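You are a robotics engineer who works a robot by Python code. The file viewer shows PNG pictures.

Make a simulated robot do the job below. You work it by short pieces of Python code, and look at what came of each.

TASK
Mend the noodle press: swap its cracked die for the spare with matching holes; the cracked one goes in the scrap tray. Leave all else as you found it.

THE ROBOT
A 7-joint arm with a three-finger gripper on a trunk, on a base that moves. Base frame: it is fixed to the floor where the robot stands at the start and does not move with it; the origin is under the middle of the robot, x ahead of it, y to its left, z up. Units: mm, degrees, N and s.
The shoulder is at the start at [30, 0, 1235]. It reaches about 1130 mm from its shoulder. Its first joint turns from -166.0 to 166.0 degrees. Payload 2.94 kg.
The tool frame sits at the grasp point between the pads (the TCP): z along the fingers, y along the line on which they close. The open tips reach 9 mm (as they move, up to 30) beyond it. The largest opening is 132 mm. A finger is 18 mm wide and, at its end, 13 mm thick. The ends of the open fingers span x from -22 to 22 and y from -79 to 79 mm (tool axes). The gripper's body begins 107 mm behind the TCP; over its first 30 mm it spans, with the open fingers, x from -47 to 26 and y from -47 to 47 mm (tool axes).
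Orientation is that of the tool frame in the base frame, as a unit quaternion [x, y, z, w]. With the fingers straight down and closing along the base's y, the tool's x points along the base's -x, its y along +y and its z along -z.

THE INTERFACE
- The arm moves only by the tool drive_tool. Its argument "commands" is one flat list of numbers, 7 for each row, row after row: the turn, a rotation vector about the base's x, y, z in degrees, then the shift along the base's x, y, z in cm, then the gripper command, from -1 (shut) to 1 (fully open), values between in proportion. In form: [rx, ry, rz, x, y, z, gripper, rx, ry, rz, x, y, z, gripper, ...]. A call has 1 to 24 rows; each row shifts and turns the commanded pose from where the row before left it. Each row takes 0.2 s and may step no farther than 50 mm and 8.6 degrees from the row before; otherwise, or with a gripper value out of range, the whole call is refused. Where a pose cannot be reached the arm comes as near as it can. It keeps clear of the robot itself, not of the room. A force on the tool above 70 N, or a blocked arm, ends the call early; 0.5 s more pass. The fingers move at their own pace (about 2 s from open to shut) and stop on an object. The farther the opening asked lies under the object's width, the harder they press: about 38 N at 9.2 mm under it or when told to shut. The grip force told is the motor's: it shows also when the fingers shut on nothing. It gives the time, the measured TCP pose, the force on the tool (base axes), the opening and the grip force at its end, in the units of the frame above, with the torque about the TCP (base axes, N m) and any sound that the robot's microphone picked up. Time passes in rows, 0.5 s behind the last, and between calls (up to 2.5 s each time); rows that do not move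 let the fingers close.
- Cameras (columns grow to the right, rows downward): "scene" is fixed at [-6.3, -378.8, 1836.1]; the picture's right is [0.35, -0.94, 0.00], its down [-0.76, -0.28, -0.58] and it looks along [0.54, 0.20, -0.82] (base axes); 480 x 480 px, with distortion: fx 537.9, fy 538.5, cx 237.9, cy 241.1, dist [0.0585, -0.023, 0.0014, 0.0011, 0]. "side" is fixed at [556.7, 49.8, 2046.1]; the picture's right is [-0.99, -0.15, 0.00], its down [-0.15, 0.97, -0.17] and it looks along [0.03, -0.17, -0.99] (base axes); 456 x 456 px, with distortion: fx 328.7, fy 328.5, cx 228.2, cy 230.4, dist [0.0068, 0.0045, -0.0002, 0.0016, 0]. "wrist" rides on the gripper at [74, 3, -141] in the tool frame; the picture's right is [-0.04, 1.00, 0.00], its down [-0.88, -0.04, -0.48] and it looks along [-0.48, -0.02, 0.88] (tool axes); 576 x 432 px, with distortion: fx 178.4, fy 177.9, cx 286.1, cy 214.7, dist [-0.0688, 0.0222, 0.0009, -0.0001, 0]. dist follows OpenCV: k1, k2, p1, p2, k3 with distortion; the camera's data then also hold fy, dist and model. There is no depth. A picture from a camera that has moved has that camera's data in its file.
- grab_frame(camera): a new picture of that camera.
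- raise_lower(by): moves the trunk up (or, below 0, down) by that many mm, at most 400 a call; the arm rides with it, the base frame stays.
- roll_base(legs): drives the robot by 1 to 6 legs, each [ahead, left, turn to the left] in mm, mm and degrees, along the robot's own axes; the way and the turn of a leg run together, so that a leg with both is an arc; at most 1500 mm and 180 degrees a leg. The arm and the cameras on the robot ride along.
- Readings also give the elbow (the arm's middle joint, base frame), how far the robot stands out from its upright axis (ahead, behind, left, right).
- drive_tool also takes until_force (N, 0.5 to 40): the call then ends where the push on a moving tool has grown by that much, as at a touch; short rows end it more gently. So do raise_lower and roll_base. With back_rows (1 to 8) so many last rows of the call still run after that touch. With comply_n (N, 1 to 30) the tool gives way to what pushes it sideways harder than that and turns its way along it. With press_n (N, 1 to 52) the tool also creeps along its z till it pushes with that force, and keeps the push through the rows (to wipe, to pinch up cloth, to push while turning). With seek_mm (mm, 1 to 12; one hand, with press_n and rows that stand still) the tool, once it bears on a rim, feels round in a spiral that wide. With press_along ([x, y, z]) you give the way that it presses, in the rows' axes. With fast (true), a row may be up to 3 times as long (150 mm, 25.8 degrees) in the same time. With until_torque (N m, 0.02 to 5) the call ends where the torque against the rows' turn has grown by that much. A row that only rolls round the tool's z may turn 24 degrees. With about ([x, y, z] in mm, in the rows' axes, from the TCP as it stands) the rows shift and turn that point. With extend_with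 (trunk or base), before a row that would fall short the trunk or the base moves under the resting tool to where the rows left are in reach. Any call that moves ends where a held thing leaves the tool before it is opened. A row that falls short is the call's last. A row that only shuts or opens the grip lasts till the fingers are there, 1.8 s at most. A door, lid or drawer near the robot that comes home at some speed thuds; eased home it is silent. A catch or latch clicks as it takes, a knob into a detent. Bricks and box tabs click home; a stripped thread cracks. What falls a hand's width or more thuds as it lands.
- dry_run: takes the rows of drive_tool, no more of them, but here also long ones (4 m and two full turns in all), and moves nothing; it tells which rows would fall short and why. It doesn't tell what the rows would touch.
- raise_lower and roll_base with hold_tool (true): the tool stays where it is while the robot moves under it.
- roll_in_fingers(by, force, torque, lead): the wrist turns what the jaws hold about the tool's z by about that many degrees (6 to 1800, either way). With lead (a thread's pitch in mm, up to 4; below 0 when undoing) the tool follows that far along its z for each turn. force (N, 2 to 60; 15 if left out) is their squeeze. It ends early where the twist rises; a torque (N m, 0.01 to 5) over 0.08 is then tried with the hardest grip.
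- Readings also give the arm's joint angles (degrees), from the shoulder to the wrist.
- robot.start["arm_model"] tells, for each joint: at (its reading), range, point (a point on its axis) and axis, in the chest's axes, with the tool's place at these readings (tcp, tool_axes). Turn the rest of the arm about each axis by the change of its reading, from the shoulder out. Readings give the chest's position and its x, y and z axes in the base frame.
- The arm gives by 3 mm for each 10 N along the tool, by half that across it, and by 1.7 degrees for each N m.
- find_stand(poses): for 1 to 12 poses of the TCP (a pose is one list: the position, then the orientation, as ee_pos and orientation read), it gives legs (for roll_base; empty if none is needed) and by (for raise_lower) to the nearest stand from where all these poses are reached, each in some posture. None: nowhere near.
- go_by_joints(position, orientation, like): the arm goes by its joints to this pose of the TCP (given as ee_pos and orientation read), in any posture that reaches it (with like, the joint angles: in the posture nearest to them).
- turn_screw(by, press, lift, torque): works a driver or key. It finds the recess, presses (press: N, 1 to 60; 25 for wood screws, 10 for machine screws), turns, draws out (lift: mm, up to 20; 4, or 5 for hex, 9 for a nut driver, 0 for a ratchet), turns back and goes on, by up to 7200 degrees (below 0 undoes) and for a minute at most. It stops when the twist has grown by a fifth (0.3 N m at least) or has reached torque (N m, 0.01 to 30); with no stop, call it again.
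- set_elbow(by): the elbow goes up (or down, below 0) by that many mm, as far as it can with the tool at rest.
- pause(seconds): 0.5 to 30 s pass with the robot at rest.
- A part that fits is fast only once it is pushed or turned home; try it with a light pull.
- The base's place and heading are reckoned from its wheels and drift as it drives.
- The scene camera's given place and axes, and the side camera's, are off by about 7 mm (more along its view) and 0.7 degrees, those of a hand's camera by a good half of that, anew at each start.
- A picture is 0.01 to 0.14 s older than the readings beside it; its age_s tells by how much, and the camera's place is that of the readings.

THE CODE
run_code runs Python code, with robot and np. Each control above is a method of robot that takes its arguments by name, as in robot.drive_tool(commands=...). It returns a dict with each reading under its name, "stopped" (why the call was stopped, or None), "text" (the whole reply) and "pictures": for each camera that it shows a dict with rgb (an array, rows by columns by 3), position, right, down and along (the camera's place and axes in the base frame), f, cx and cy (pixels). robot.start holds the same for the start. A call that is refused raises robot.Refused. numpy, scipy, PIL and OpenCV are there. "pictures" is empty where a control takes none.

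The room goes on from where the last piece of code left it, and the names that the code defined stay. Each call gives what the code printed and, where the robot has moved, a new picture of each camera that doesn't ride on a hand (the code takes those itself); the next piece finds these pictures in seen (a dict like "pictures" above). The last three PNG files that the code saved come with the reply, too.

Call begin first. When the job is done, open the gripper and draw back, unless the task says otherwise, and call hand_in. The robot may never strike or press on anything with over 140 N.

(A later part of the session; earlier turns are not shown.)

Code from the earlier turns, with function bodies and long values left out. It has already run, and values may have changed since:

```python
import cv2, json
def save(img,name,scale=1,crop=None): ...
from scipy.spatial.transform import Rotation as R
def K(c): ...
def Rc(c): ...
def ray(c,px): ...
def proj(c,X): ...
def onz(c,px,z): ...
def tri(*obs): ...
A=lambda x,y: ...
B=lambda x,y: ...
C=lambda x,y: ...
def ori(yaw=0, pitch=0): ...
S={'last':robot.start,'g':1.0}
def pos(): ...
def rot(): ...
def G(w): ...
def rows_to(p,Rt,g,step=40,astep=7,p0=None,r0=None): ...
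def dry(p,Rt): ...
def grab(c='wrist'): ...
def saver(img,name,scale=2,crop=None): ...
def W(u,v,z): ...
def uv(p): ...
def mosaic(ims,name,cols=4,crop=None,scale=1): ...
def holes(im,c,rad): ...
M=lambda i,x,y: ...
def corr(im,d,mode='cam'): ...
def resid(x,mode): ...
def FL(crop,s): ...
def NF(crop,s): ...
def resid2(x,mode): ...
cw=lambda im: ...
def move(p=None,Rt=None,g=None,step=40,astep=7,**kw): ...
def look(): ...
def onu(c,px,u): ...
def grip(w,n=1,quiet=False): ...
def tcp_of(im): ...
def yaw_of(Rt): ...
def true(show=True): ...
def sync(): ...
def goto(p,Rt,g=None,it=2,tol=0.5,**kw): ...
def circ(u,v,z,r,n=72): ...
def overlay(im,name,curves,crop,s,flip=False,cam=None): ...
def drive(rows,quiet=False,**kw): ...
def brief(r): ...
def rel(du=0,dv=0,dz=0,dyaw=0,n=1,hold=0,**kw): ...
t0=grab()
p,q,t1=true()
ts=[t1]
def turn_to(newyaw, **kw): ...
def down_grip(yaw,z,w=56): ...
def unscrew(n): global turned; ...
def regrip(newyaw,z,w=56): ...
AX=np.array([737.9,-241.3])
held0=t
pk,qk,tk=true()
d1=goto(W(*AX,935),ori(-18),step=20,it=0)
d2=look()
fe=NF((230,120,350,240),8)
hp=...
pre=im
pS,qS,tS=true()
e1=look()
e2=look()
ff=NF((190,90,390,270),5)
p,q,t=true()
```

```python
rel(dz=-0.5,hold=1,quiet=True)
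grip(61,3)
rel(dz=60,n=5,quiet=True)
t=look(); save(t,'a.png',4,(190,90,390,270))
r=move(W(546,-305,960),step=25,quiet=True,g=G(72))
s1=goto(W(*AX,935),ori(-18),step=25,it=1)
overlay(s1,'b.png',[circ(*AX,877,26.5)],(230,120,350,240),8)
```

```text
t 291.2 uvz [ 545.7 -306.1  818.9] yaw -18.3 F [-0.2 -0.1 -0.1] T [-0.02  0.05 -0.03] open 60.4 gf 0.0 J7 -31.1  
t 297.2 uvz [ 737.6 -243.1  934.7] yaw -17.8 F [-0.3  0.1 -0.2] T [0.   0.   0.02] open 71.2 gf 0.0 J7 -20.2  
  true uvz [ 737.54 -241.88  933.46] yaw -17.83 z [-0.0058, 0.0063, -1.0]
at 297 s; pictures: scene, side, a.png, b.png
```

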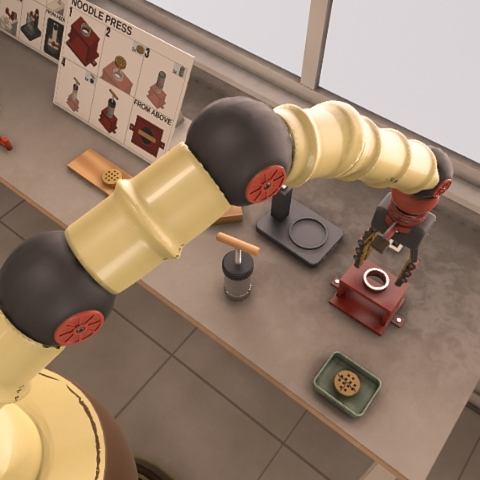

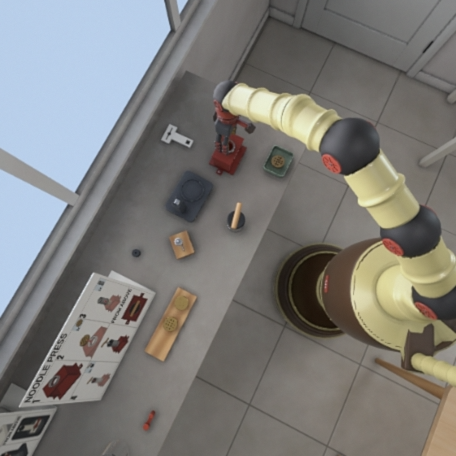

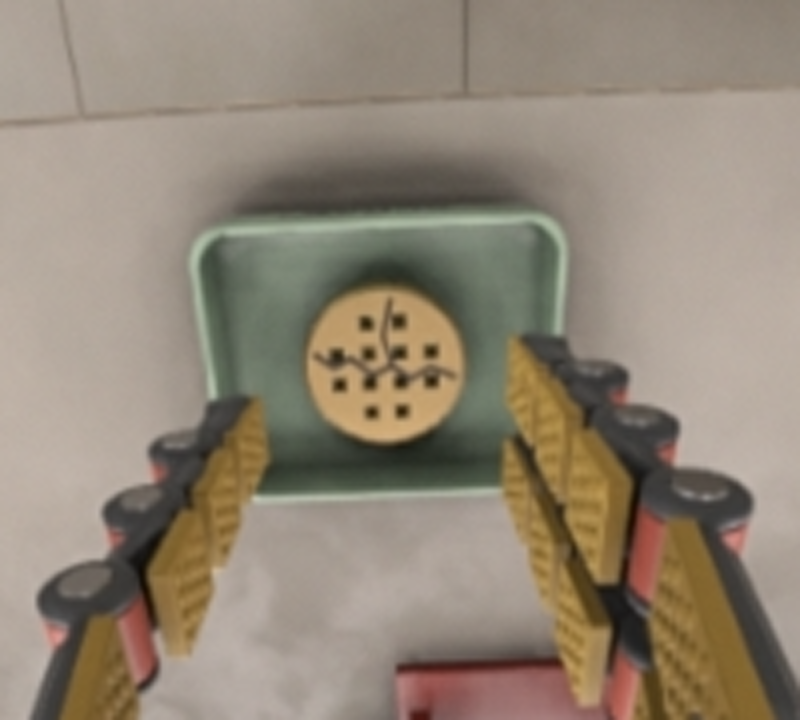

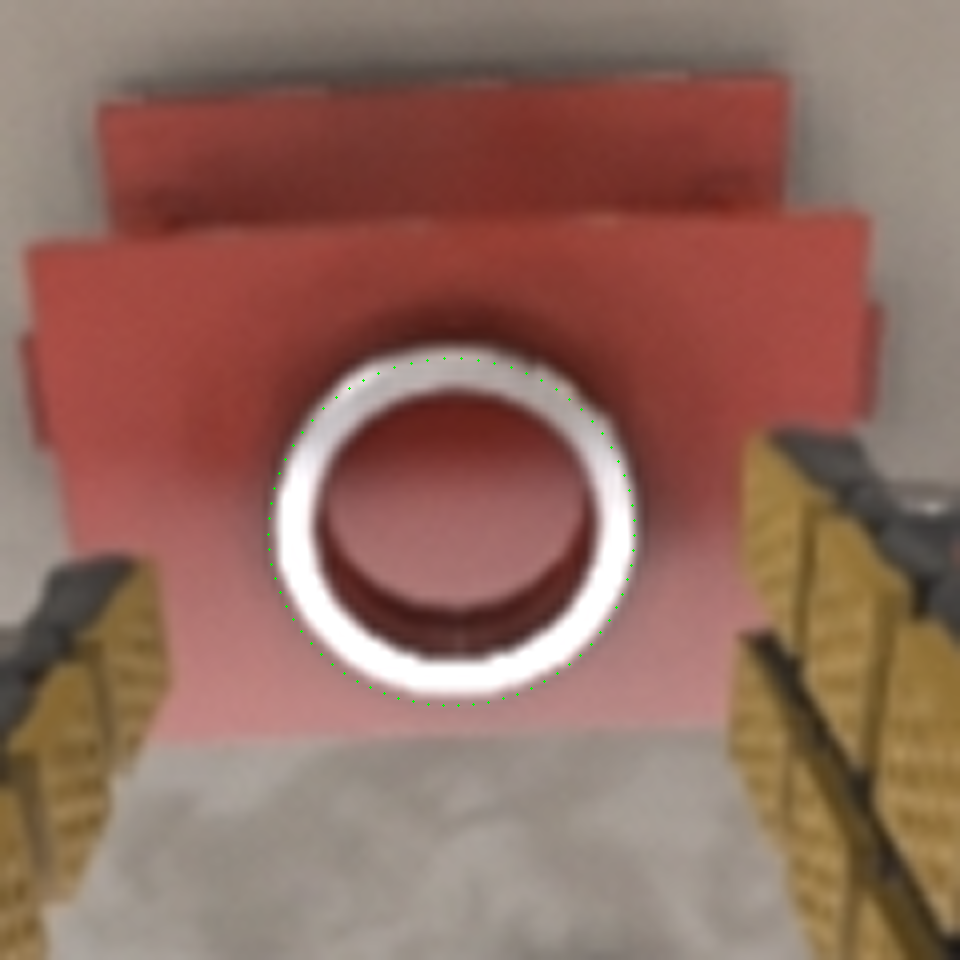

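```python
r=move(W(700,-241,1070),step=30,quiet=True)
r=move(W(640,430,1070),step=40,quiet=True)
SP=np.array([634.0,441.8])
im=goto(W(*SP,865),ori(-18),step=25,it=1)
overlay(im,'a.png',[circ(*SP,805.6,26)],(200,110,370,240),6)
hp_,v_=holes(im,proj(cw(im),W(*SP,805.6))[0],17); print(uv(onz(cw(im),hp_.mean(0),805.6)),v_)
im=goto(W(*SP,827),ori(-18),step=8,it=1)
overlay(im,'b.png',[circ(*SP,805.6,26)],(230,130,350,250),8)
hp_,v_=holes(im,proj(cw(im),W(*SP,805.6))[0],19); print(hp_.mean(0),uv(onz(cw(im),hp_.mean(0),805.6)),v_)
fg=NF((230,130,350,250),8); print('ref',fg(451,553))
```

```text
t 306.9 uvz [634.5 441.2 864.7] yaw -17.8 F [-0.4  0.7  0.6] T [-0.02  0.02  0.02] open 71.3 gf 0.1 J7 35.5  
  true uvz [635.04 441.72 864.72] yaw -17.85 z [0.0028, -0.0025, -1.0]
[634.92 441.99 805.6 ] [94.88 92.26 92.02 91.36 89.99 88.77 79.35 78.2  77.16 76.16 63.75 63.57]
t 308.9 uvz [632.6 440.1 827.2] yaw -17.8 F [ 0.1 -1.7  0.4] T [-0.01 -0.01  0.01] open 71.3 gf 0.1 J7 35.6  
  true uvz [633.54 442.96 827.91] yaw -17.92 z [0.0026, -0.0047, -1.0]
[285.75 199.92] [635.07 442.86 805.6 ] [103.42 102.3  100.64 100.57  99.66  99.23  94.73  93.85  93.01  92.41  60.85  60.69]
ref [285.94 198.69]
at 309 s; pictures: scene, side, a.png, b.png
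```

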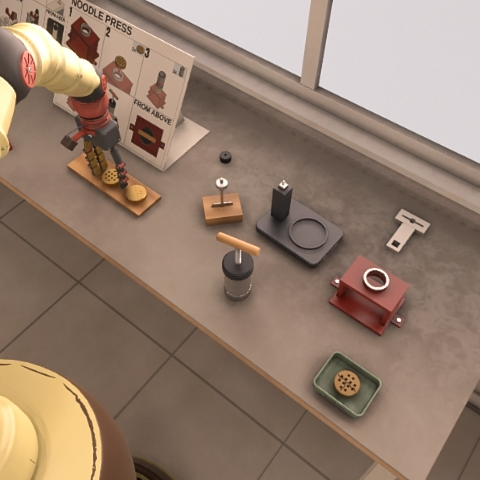

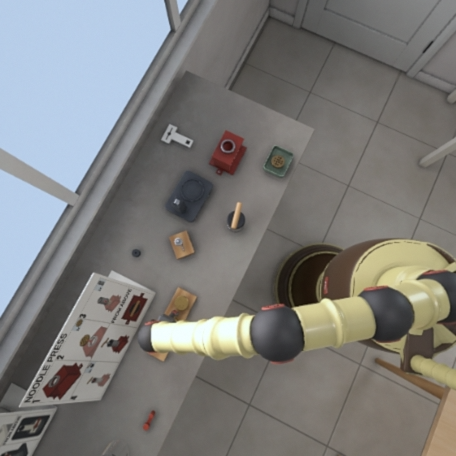

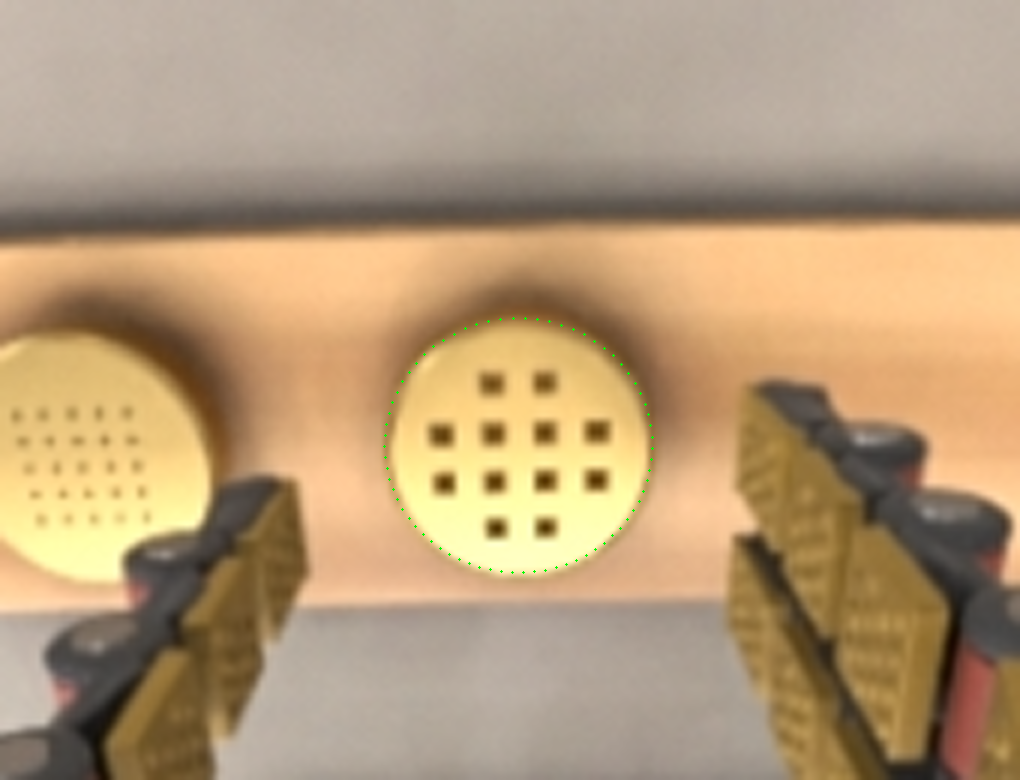

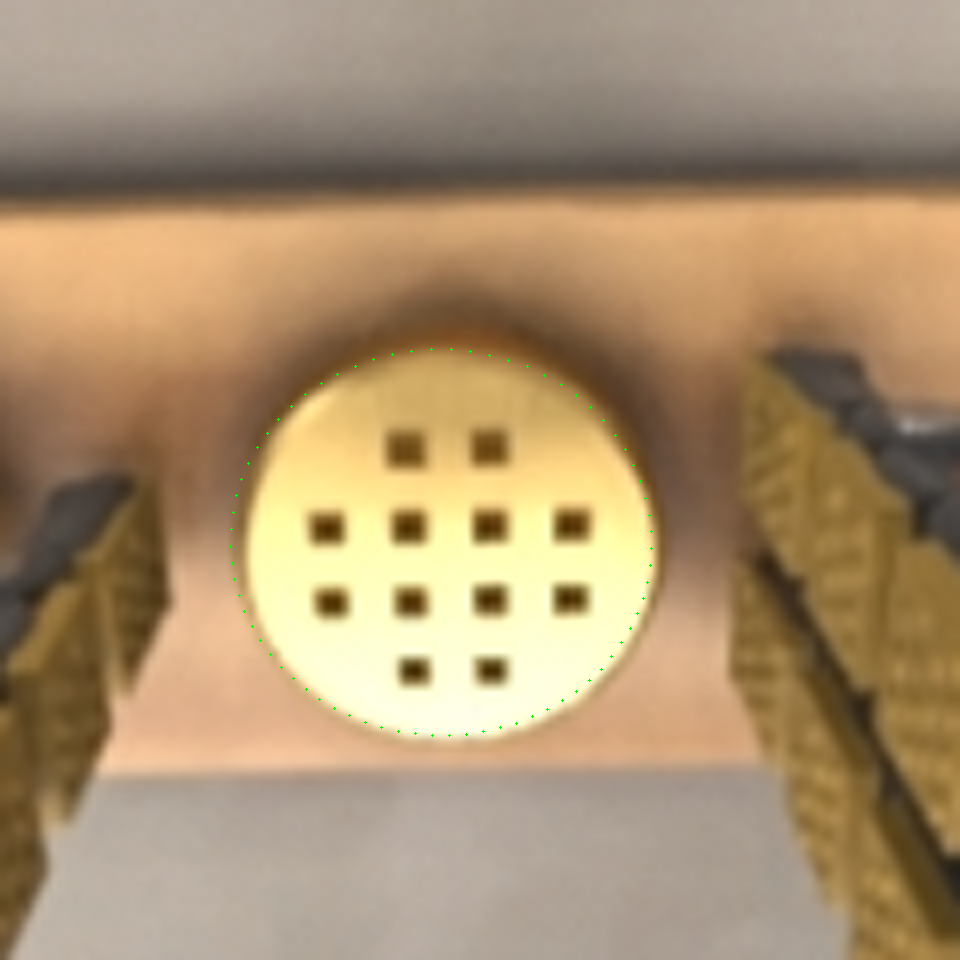

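```python
rel(du=1.1,hold=1,quiet=True)
grip(57,2,quiet=True); grip(44,4)
p,q,t=true()
r=rel(dz=15,n=5,hold=3)
r=move(W(*SP,1070),step=30,quiet=True)
r=move(W(700,-241,1070),step=35,quiet=True)
r=move(W(*AX,960),step=25,quiet=True)
im=goto(W(737.5,-240.8,922),ori(-18.3),step=10,it=2)
hp_,v_=holes(im,np.array([286,198.7]),19); print(hp_.mean(0),v_)
mosaic([tS,im],'a.png',2,(220,120,360,260),5)
```

```text
t 312.9 uvz [634.5 440.3 825.6] yaw -17.9 F [ 0.  -0.1  0.2] T [ 0.01 -0.01  0.  ] open 51.0 gf 21.9 J7 35.4  
  true uvz [634.13 441.42 826.16] yaw -17.89 z [-0.0008, -0.0041, -1.0]
t 314.6 uvz [634.3 441.1 840.8] yaw -17.9 F [-0.  -0.1 -2.2] T [-0.02  0.   -0.01] open 51.0 gf 22.5 J7 35.4  
t 326.0 uvz [ 738.2 -239.1  922.9] yaw -18.3 F [-0.7  0.5 -1.4] T [-0.02 -0.03 -0.03] open 51.0 gf 23.1 J7 -19.4  
  true uvz [ 738.5  -237.97  923.12] yaw -18.44 z [-0.0049, 0.0056, -1.0]
[286.06 198.88] [113.16 112.56 110.81 110.24 110.02 108.83 104.22 102.63 102.42  89.76  75.    73.27]
at 326 s; pictures: scene, side, a.png
```

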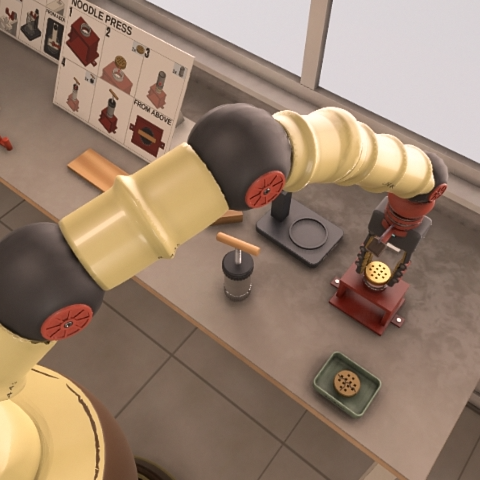

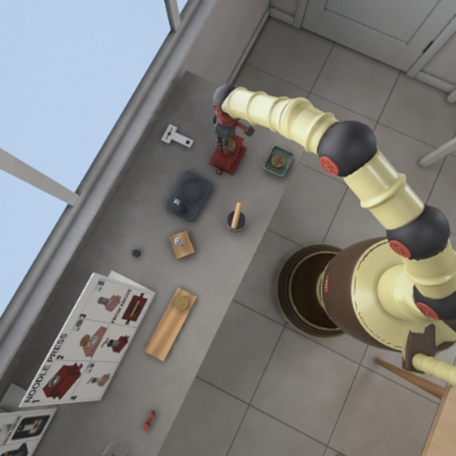

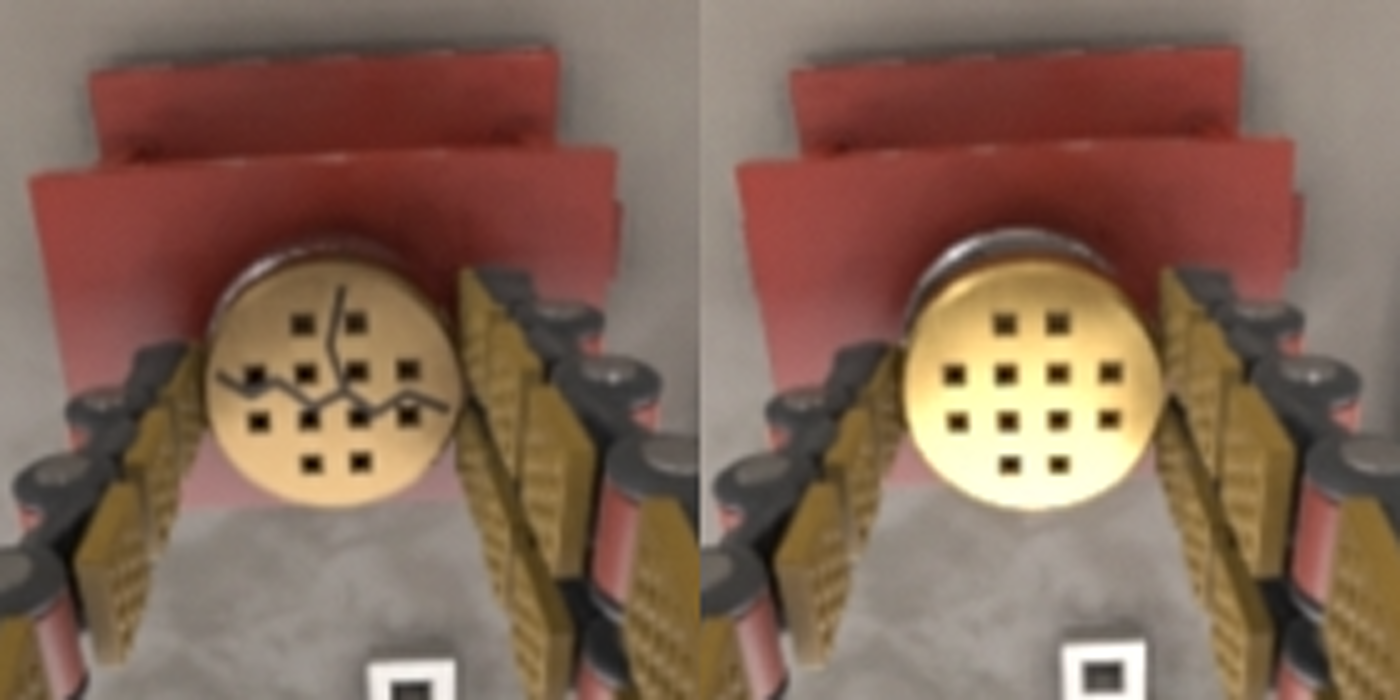

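```python
def corner_refine(im,px):
    # sub-pixel corner of red plate by cornerSubPix on redness
    a=im['rgb'].astype(np.float32); g=(a[:,:,0]-0.5*(a[:,:,1]+a[:,:,2]))
    c=np.array([[px]],np.float32); cv2.cornerSubPix(g,c,(4,4),(-1,-1),(3,50,0.001)); return c[0,0].astype(float)
def plate_mid(im):
    c=cw(im); out=[]
    for v in(-301,-181):
        p=proj(c,W(698.5,v,862.5))[0]; p=corner_refine(im,p); out.append(uv(onz(c,p,862.5)))
    return np.mean(out,0),out
def die_rel(im,zt=None):
    c=cw(im); p,q=tcp_of(im); zt=p[2]-21.5 if zt is None else zt
    h,_=holes(im,proj(c,[p[0],p[1],zt])[0],19); d=uv(onz(c,h.mean(0),zt)); m,o=plate_mid(im); return d-m,o
m,o=plate_mid(s1); print(o)
ring=np.array([uv(onz(cw(s1),fe(*p),877)) for p in [(277,520),(635,520),(456,343),(456,697),(316,520),(597,520),(456,390),(456,660)]]); print(ring)
ringc=np.array([(ring[2,0]+ring[3,0]+ring[6,0]+ring[7,0])/4,(ring[0,1]+ring[1,1]+ring[4,1]+ring[5,1])/4]); print('ring rel',ringc-m[:2])
for n,i,px in [('d1',d1,np.mean([fe(*h) for h in hp],0)),('pre',pre,fg(462,564)),('tS',tS,fg(451,553))]:
    m,o=plate_mid(i); print(n,uv(onz(cw(i),px,889.5))-m,o)
print('now',die_rel(im))
```

```text
[array([ 696.26, -300.33,  862.5 ]), array([ 696.46, -180.59,  862.5 ])]
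[[ 733.59 -266.24  877.  ]
 [ 735.62 -214.75  877.  ]
 [ 709.38 -239.59  877.  ]
 [ 763.   -241.56  877.  ]
 [ 733.82 -260.63  877.  ]
 [ 735.42 -220.23  877.  ]
 [ 715.83 -239.83  877.  ]
 [ 756.78 -241.33  877.  ]]
ring rel [39.89 -0.  ]
d1 [40.7  0.  27. ] [array([ 697.64, -299.79,  862.5 ]), array([ 698.08, -179.84,  862.5 ])]
pre [40.76  0.13 27.  ] [array([ 697.21, -300.52,  862.5 ]), array([ 697.47, -180.06,  862.5 ])]
tS [40.39  0.96 27.  ] [array([ 697.45, -301.37,  862.5 ]), array([ 697.5 , -180.54,  862.5 ])]
now (array([40.92,  2.1 , 39.12]), [array([ 697.24, -300.11,  862.5 ]), array([ 697.72, -179.05,  862.5 ])])
at 326 s; pictures: none, as the robot has not moved
```

```python
for i in range(3):
    e=die_rel(im)[0]; print(e)
    du,dv=40.2-e[0],-e[1]
    if i>0 and abs(du)<0.5 and abs(dv)<0.5: break
    rel(du=du*0.9,dv=dv*0.9,dz=-4 if i==0 else 0,n=2,hold=2,quiet=True); p,q,im=true()
r=rel(dz=-14,n=14,until_force=4)
p,q,im=true(); print(die_rel(im))
mosaic([tS,im],'a.png',2,(220,120,360,260),5)
```

```text
[40.92  2.1  39.12]
  true uvz [ 738.15 -241.75  918.31] yaw -18.31 z [-0.0038, 0.0033, -1.0]
[39.79  0.39 34.31]
t 329.9 uvz [ 738.4 -243.3  908.9] yaw -18.3 F [-0.2  0.5 -1.8] T [-0.01  0.02  0.01] open 51.0 gf 22.7 J7 -19.4 STOP stopped in row 13: the force on the tool changed by as much as was asked; the commanded po 
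  true uvz [ 737.48 -241.38  909.31] yaw -18.41 z [-0.0025, 0.0021, -1.0]
(array([40.41, -0.54, 25.31]), [array([ 696.83, -300.72,  862.5 ]), array([ 697.11, -180.11,  862.5 ])])
at 330 s; pictures: scene, side, a.png
```

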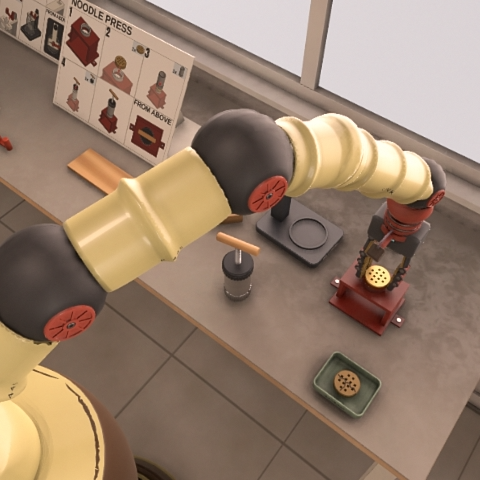

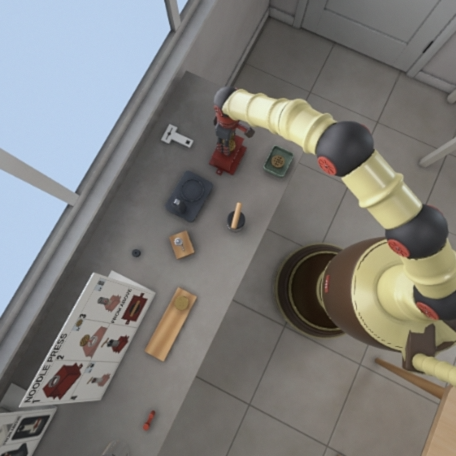

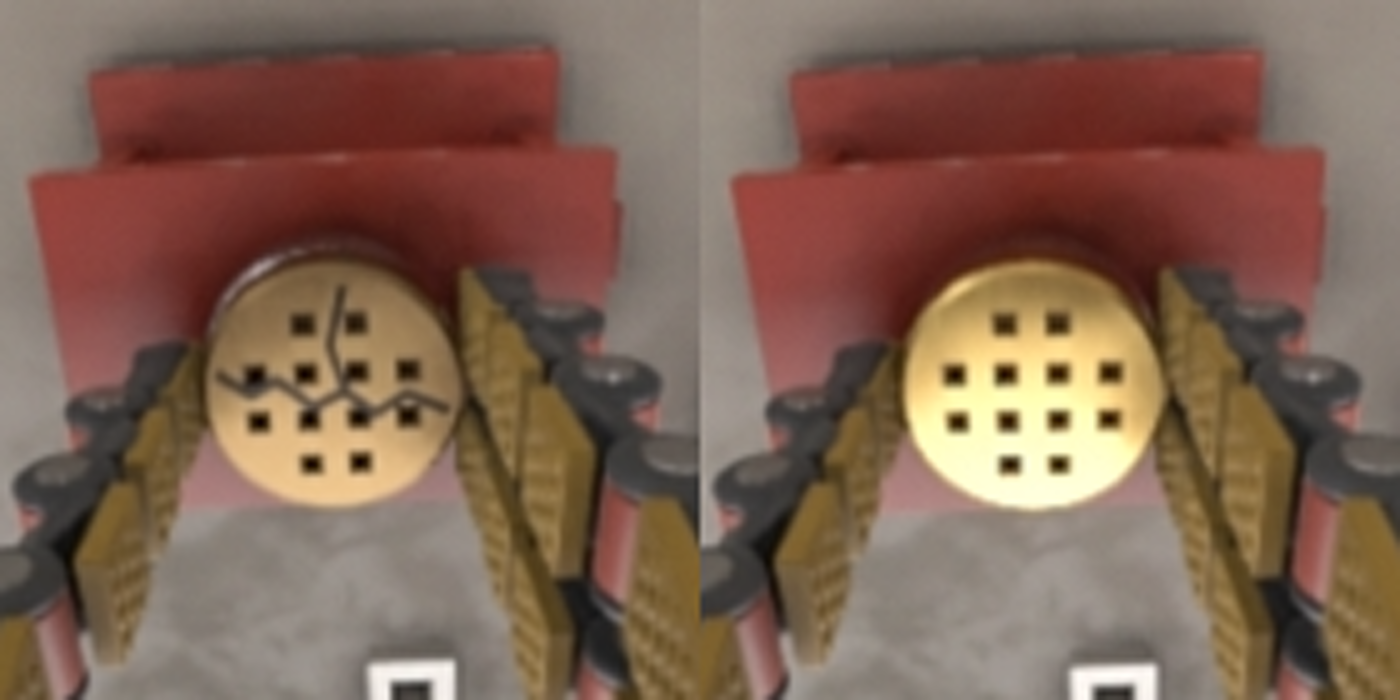

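```python
rel(dv=0.4,dz=-1.5,hold=3)
grip(60,2); grip(75,1,quiet=True)
rel(dz=45,n=5,quiet=True,)
t=look(); m,o=plate_mid(t); h,_=holes(t,proj(cw(t),W(*AX,889.5))[0],16); print(uv(onz(cw(t),h.mean(0),889.5))-m)
r=move(W(700,-241,965),ori(-18,20),g=G(110),quiet=True)
r=move(W(715,-241,945),ori(-18,72),quiet=True)
r=move(W(725,-241,920),step=10)
d3=look()
save(np.hstack([i['rgb'][100:210,230:350][::-1,::-1] for i in(d2,d3)]),'a.png',6)
```

```text
t 330.8 uvz [ 737.9 -243.6  908.7] yaw -18.3 F [ 2.  -1.3 -0.8] T [-0.02 -0.08  0.01] open 51.0 gf 22.5 J7 -19.3  
t 332.2 uvz [ 736.1 -242.6  907.2] yaw -18.3 F [ 0.8 -0.5  0.1] T [0.01 0.03 0.  ] open 60.2 gf 0.0 J7 -19.3  
[39.2  0.1 27. ]
t 340.3 uvz [ 724.2 -241.7  919.1] yaw -17.7 F [ 0.5 -1.3  0.9] T [0.01 0.03 0.03] open 109.4 gf 0.1 J7 -161.7
at 341 s; pictures: scene, side, a.png
```

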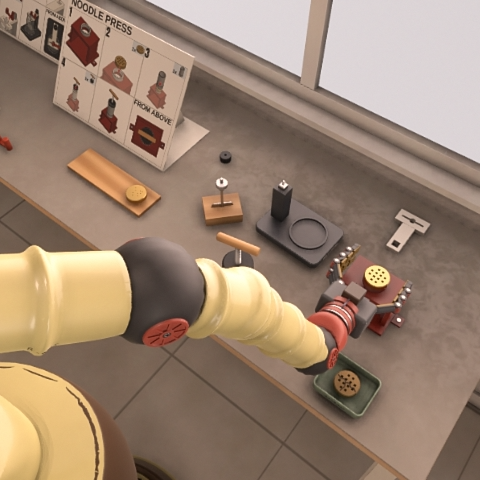

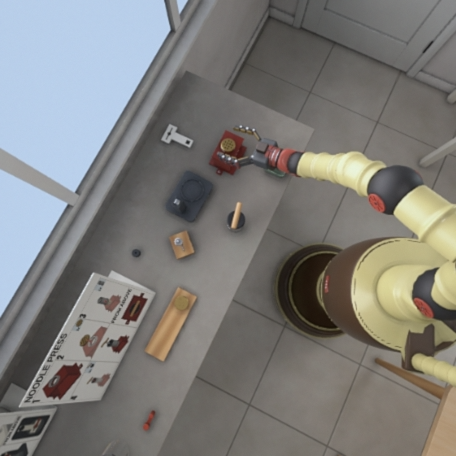

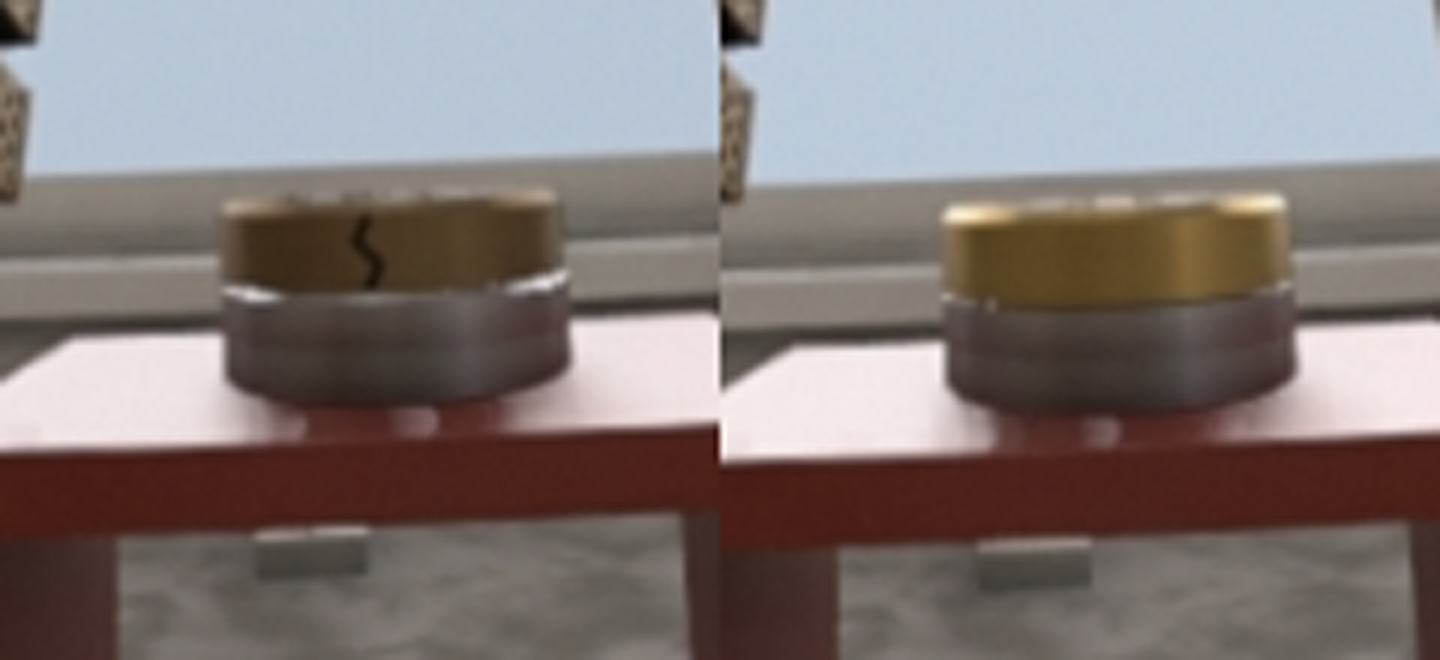

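```python
r=move(W(712,-241,960),step=15,quiet=True)
r=move(W(715,-241,1000),ori(-18,30),quiet=True)
r=move(W(690,-200,1060),ori(-18,0),quiet=True,g=G(92))
print(S['last']['joint angles'])
r=move(W(584.9,0.7,1060),quiet=True); turn_to(83.7,quiet=True)
im=goto(W(584.9,0.7,1020),ori(83.7),it=1)
r=move(W(584.9,0.7,915),step=15,quiet=True)
im=goto(W(584.9,0.7,899.5),ori(83.7),step=8,it=1)
mosaic([tk,im],'a.png',2,(220,130,360,270),5)
```

```text
[35.6, 40.9, 4.8, 82.3, 0.0, 51.7, -17.8]
t 352.9 uvz [ 582.1   -0.1 1020.1] yaw 83.8 F [ 0.7  0.8 -0.4] T [ 0.01  0.03 -0.03] open 92.3 gf 0.1 J7 -103.3  
  true uvz [ 583.54    1.82 1020.81] yaw 83.78 z [0.0002, 0.0029, -1.0]
t 356.0 uvz [583.8  -0.3 899.3] yaw 83.8 F [ 0.4 -0.2 -0.4] T [0.01 0.03 0.03] open 92.3 gf 0.1 J7 -102.7  
  true uvz [583.6    0.64 898.47] yaw 83.86 z [0.0028, -0.0027, -1.0]
at 356 s; pictures: scene, side, a.png
```

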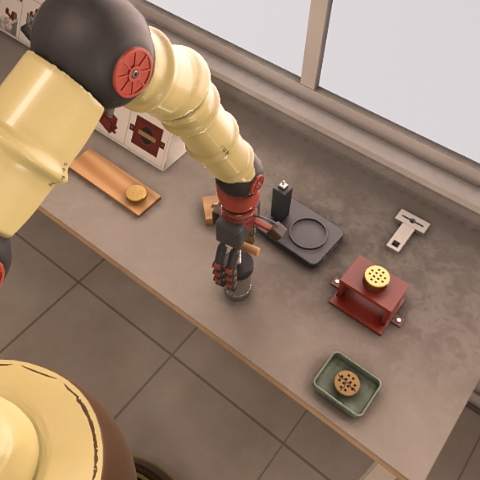

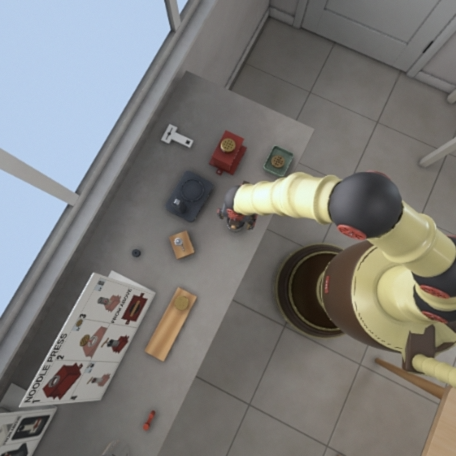

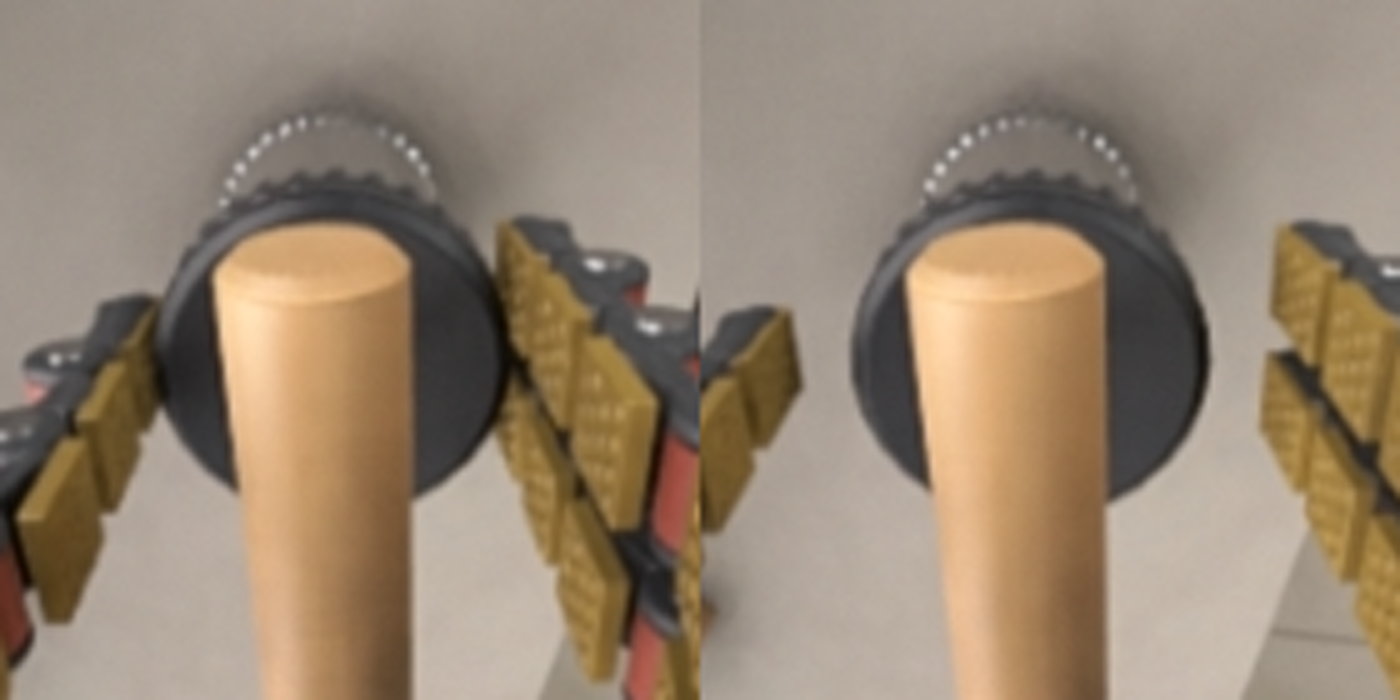

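```python
grip(73,1,quiet=True); grip(54,4)
p,q,tk2=true()
rel(dz=20,n=5,hold=2)
r=move(W(585,0,1060),step=25,quiet=True)
r=move(W(640,-200,1060),step=25,quiet=True)
r=move(W(*AX,1050),step=20,quiet=True)
im=goto(W(*AX,1022),ori(83.7),step=10,it=1)
def axis_rel(im,end,show=False):
    c=cw(im); out=[]
    for u in(697.7,778.5):
        p=proj(c,W(u,-240.5+end*60.2,862.5))[0]; p2=corner_refine(im,p); out.append(uv(onz(c,p2,862.5)))
    m=np.mean(out,0); m[1]-=end*60.2
    p,q=tcp_of(im); bottom=uv(p+q.as_matrix()[:,2]*121)
    if show: print(out)
    return (bottom-m)[:2], (uv(p)-m)[:2]
for i in [t0,t1]+ts[1:3]: print(axis_rel(i,1,True))
print('held0',axis_rel(held0,-1,True))
print('now',axis_rel(im,-1,True))
mosaic([held0,im],'a.png',2,(220,100,360,240),5)
```

```text
t 359.2 uvz [585.    0.9 898.3] yaw 83.8 F [0.1 0.2 0.2] T [0.04 0.01 0.  ] open 64.7 gf 36.9 J7 -102.8  
  true uvz [584.14   0.23 898.57] yaw 83.72 z [-0.0011, -0.0019, -1.0]
t 360.7 uvz [584.9  -1.8 918.1] yaw 83.8 F [ 0.3 -0.2 -4.5] T [ 0.02  0.01 -0.03] open 64.7 gf 37.1 J7 -102.8  
t 370.2 uvz [ 738.3 -243.9 1023.2] yaw 83.7 F [-0.3 -0.1 -3.9] T [-0.02 -0.04  0.  ] open 64.7 gf 37.1 J7 -121.4  
  true uvz [ 739.51 -243.21 1021.78] yaw 83.70 z [0.0015, -0.0028, -1.0]
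[array([ 697.7, -180.3,  862.5]), array([ 778.5, -180.3,  862.5])]
(array([-0.59, -0.33]), array([-0.41, -0.61]))
[array([ 697.7, -180.3,  862.5]), array([ 778.5, -180.3,  862.5])]
(array([-0.66, -1.37]), array([-0.57, -1.35]))
[array([ 697.7, -180.3,  862.5]), array([ 777.91, -182.47,  862.5 ])]
(array([-0.51,  0.41]), array([-0.39,  0.4 ]))
[array([ 697.7, -180.3,  862.5]), array([ 778.43, -183.27,  862.5 ])]
(array([-0.14,  0.3 ]), array([0.04, 0.43]))
[array([ 696.33, -306.45,  862.5 ]), array([ 778.5, -300.7,  862.5])]
held0 (array([1.08, 1.54]), array([0.45, 1.25]))
[array([ 697.7, -300.7,  862.5]), array([ 778.5, -300.7,  862.5])]
now (array([ 1.59, -3.05]), array([ 1.41, -2.71]))
at 370 s; pictures: scene, side, a.png
```

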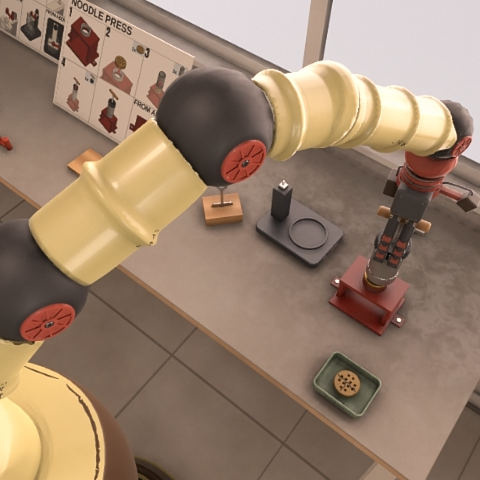

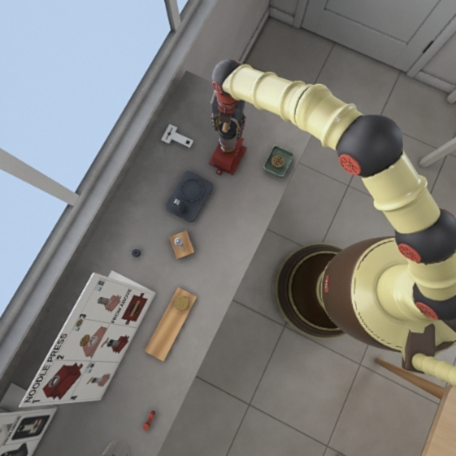

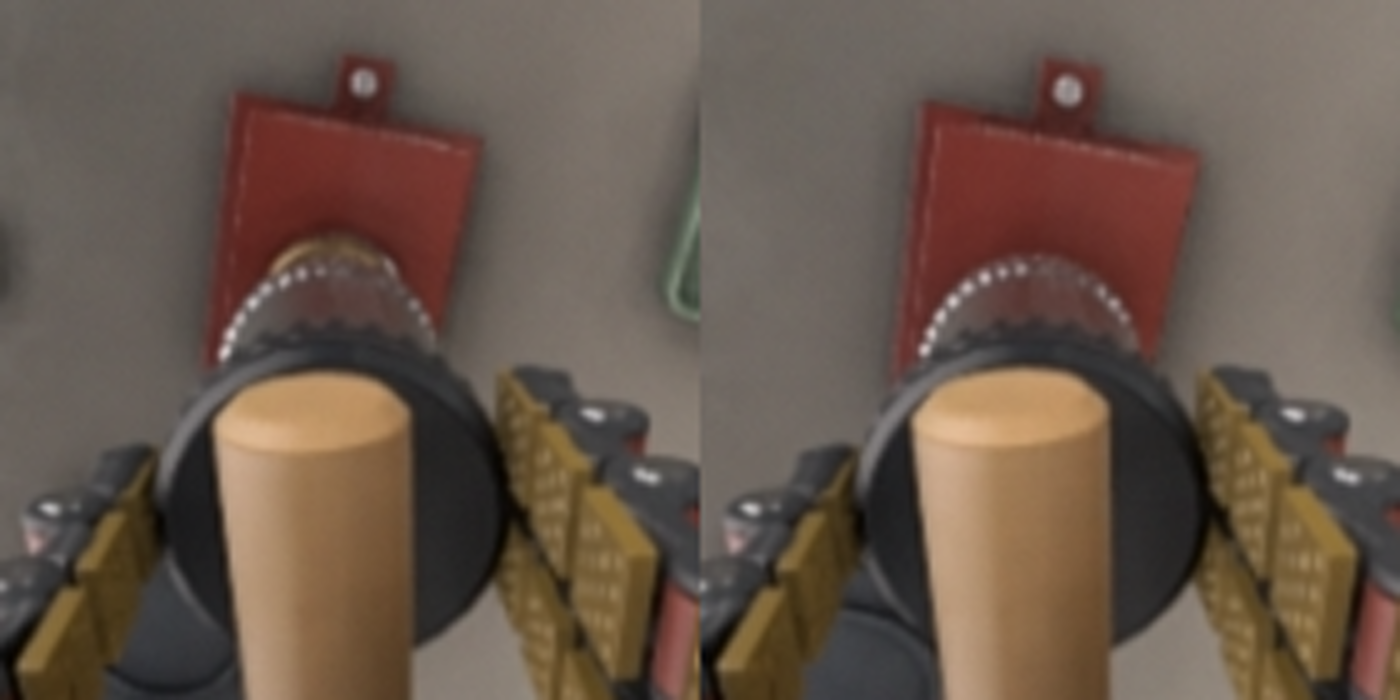

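```python
def avgpose(n=6,dz=3):
    E=[];Cc=[];Q=[]
    for i in range(n):
        rel(dz=dz if i%2==0 else -dz,hold=1,quiet=True); p,q,im=true(False)
        o=np.array([0,0,dz if i%2==0 else 0]); E.append(uv(pos())-o); Cc.append(uv(p)-o); Q.append(q)
    E=np.array(E);Cc=np.array(Cc); q=R.concatenate(Q).mean()
    print('ee',E.mean(0),E.std(0),'cam',Cc.mean(0),Cc.std(0),'z',uv(q.as_matrix()[:,2]).round(4).tolist(),yaw_of(q)); return E.mean(0),Cc.mean(0),q
E,Cc,q=avgpose()
err=((np.array([737.6,-242.7])-E[:2])+(np.array([737.8,-241.4])-Cc[:2]))/2; er=(ori(83.7)*q.inv()).as_rotvec(degrees=True)
print(err,er)
drive([[*er,*(W(err[0],err[1],-6)/10),S['g']],[0,0,0,0,0,0,S['g']]])
E,Cc,q=avgpose(4)
```

```text
ee [ 737.27 -244.75 1023.58] [0.71 0.57 0.2 ] cam [ 737.04 -243.88 1023.53] [0.16 1.47 0.62] z [0.0011, -0.0044, -1.0] 83.74978333018791
[0.55 2.26] [ 0.26 -0.02 -0.05]
t 374.7 uvz [ 736.4 -242.5 1016.1] yaw 83.4 F [-0.2  0.3 -4.6] T [-0.01  0.01  0.02] open 64.7 gf 37.1 J7 -121.0  
ee [ 736.39 -242.85 1018.  ] [0.53 0.65 0.83] cam [ 736.2  -241.83 1017.58] [1.22 0.09 0.84] z [-0.0045, 0.0035, -1.0] 83.24497937903111
at 377 s; pictures: scene, side
```

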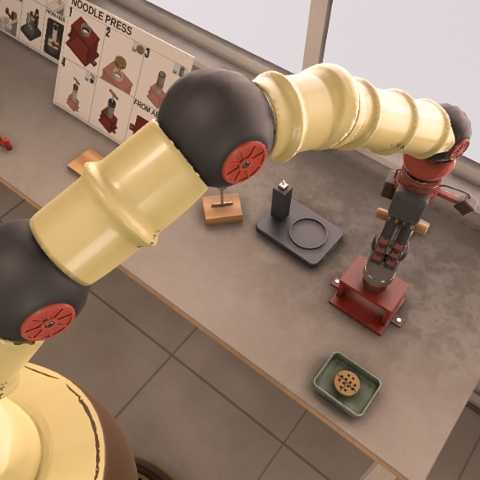

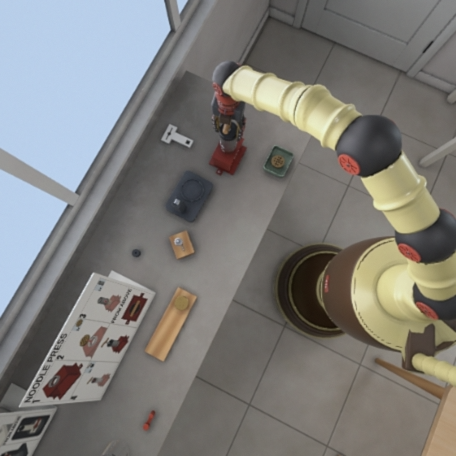

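```python
rel(du=1.5,hold=2,quiet=True); true()
r=rel(dz=-33,n=22,until_force=4)
p,q,im=true(); S['last']=robot.pause(seconds=0.6); brief(S['last'])
save(grab('scene'),'a.png',6,(320,190,450,340))
```

```text
true uvz [ 738.2  -241.65 1016.13] yaw 83.28 z [-0.0058, 0.0036, -1.0]
t 381.5 uvz [ 738.  -244.1  999.4] yaw 83.2 F [ 0.7 -0.2 -3. ] T [-0.01 -0.07 -0.03] open 65.2 gf 37.1 J7 -121.0 STOP stopped in row 16: the force on the tool changed by as much as was asked; the commanded po 
  true uvz [ 738.88 -242.21  997.65] yaw 83.24 z [-0.0017, 0.0032, -1.0]
t 382.1 uvz [ 738.  -244.1  999.5] yaw 83.2 F [ 0.7 -0.6 -2.6] T [ 0.   -0.04 -0.03] open 65.2 gf 36.7 J7 -121.0
at 382 s; pictures: scene, side, a.png
```

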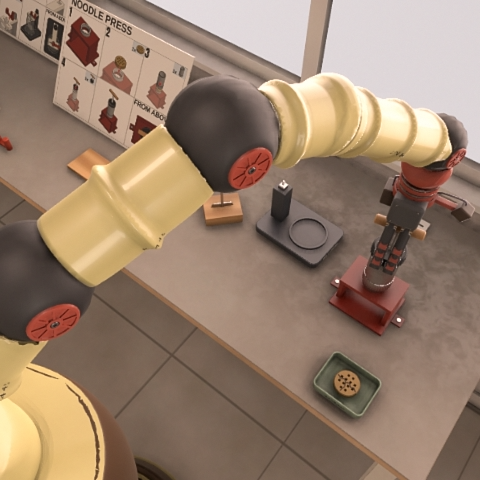

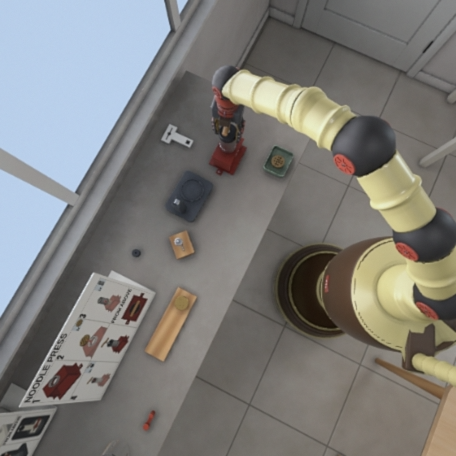

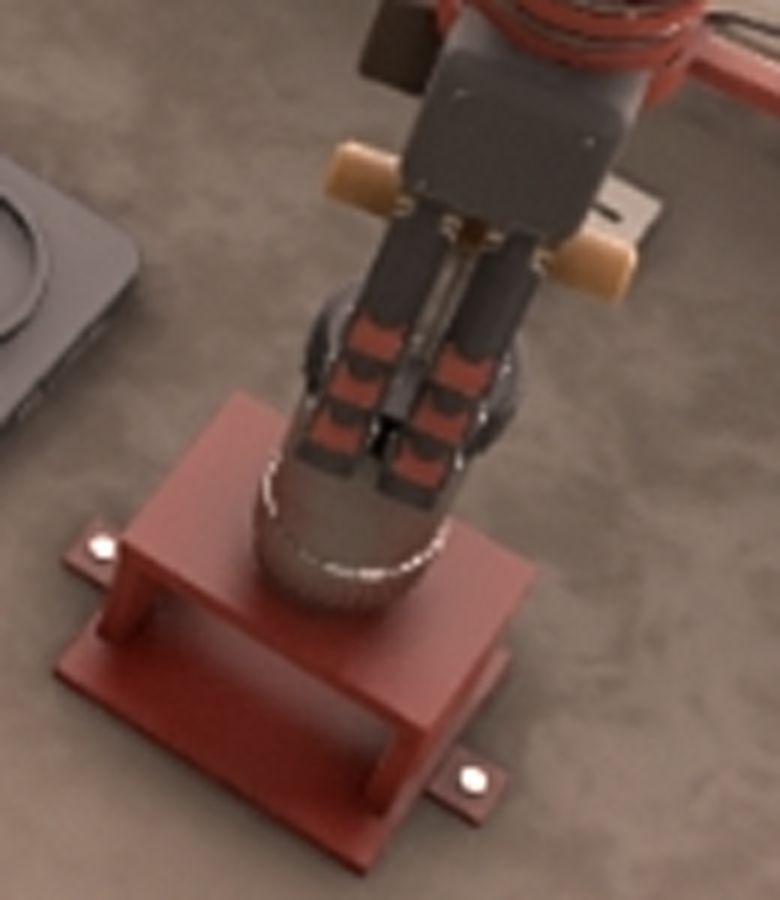

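```python
def ft(n=6):
    Fs=[];Ts=[]
    for i in range(n):
        r=robot.pause(seconds=0.5); S['last']=r; Fs.append(uv(r['mean force'])); Ts.append(uv(r['ft_torque']))
    F=np.mean(Fs,0);T=np.mean(Ts,0); print('F',F,'T',T.round(3),'pos',uv(pos())); return F,T
F0,T0=ft()
rel(dz=-3,n=3,hold=2)
F1,T1=ft()
dF=F1-np.array([0,0,-4.3]); 
# T = r x F with r=(ru,rv,-121)
rv=(T1[0]*1000-121*dF[1])/dF[2]; ru=(-121*dF[0]-T1[1]*1000)/dF[2]; print(ru,rv)
```

```text
F [ 0.5  -0.34 -2.52] T [ 0.01 -0.07 -0.01] pos [ 737.95 -244.11  999.4 ]
t 386.3 uvz [ 738.2 -243.1  995.3] yaw 83.4 F [ 0.1 -0.1 -4.4] T [-0.03  0.01 -0.01] open 64.8 gf 36.9 J7 -121.0  
F [ 0.06  0.   -4.49] T [-0.01  0.    0.01] pos [ 738.27 -243.16  995.5 ]
56.53422035943811 28.05755505786258
at 389 s; pictures: scene, side
```

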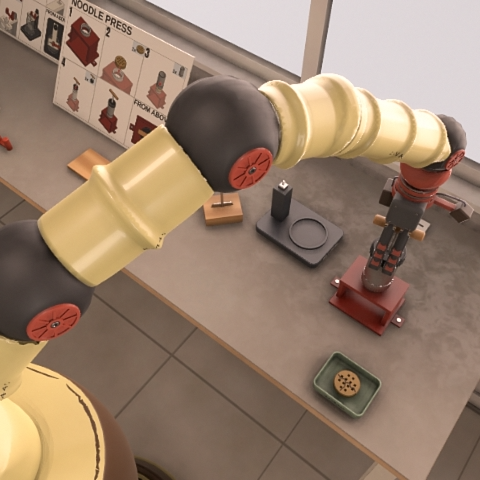

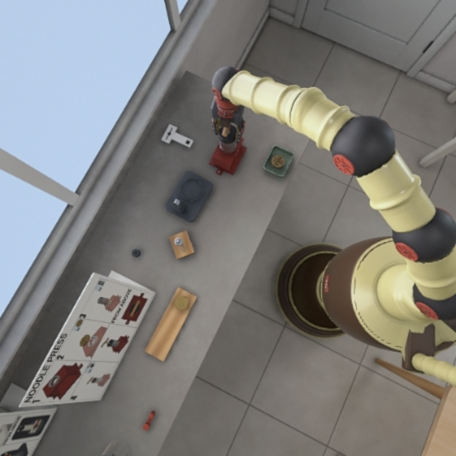

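```python
r=rel(dz=-12,n=12,until_force=6)
p,q,im=true(); ft(2)
```

```text
t 391.1 uvz [ 738.6 -241.5  991.3] yaw 83.2 F [ 1.3 -0.2 -4.8] T [-0.01 -0.11 -0.01] open 64.8 gf 36.9 J7 -120.9 STOP stopped in row 6: the force on the tool changed by as much as was asked; the commanded pos 
  true uvz [ 738.79 -240.22  992.56] yaw 83.22 z [-0.0018, 0.0033, -1.0]
F [ 0.17  0.76 -5.55] T [-0.04 -0.11  0.03] pos [ 738.57 -241.49  991.3 ]
at 392 s; pictures: scene, side
```

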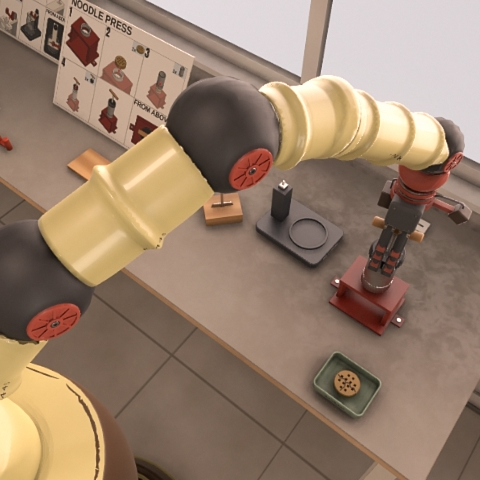

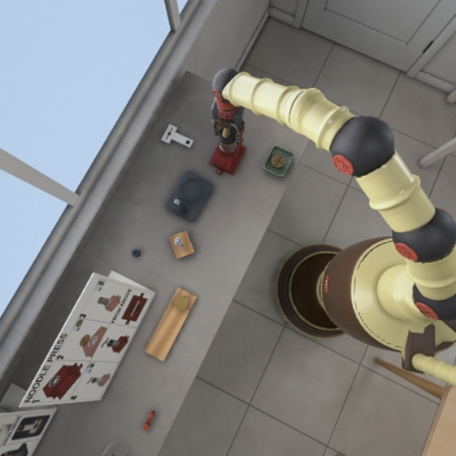

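```python
rel(dz=-2.5,n=2,hold=3)
tin=0
def screw(n,step=45,lim=0.2):
    global tin
    for i in range(n):
        y0=yaw_of(rot())
        r=rel(dyaw=-step,dz=-3*step/360,n=max(1,int(step/7.5)),hold=3,until_torque=lim)
        tin+=(y0-yaw_of(rot())+180)%360-180
        if r['stopped']: return 'torque'
    return 'ok'
print(screw(3,30),tin)
r=rel(dz=7,n=7,until_force=12)
```

```text
t 393.1 uvz [ 738.6 -241.6  991.3] yaw 83.2 F [-2.1  3.1  0.8] T [-0.02 -0.04  0.  ] open 65.1 gf 37.0 J7 -121.0  
t 394.6 uvz [ 738.8 -241.7  991. ] yaw 53.6 F [-2.4  3.1 -1.7] T [-0.04 -0.05  0.01] open 65.1 gf 37.7 J7 -91.4  
t 396.1 uvz [ 738.8 -242.6  990.3] yaw 23.5 F [-4.9  1.3  0.3] T [-0.04 -0.03 -0.02] open 65.1 gf 37.4 J7 -61.3  
t 397.6 uvz [ 738.7 -242.7  990. ] yaw -6.3 F [-4.2  0.  -0.3] T [-0.   -0.05  0.01] open 65.1 gf 36.8 J7 -31.5  
ok 89.49969062520952
t 399.3 uvz [ 738.7 -242.7  990.1] yaw -6.3 F [  2.3  -3.1 -15.6] T [-0.01 -0.15  0.02] open 64.7 gf 36.9 J7 -31.6
at 399 s; pictures: scene, side
```

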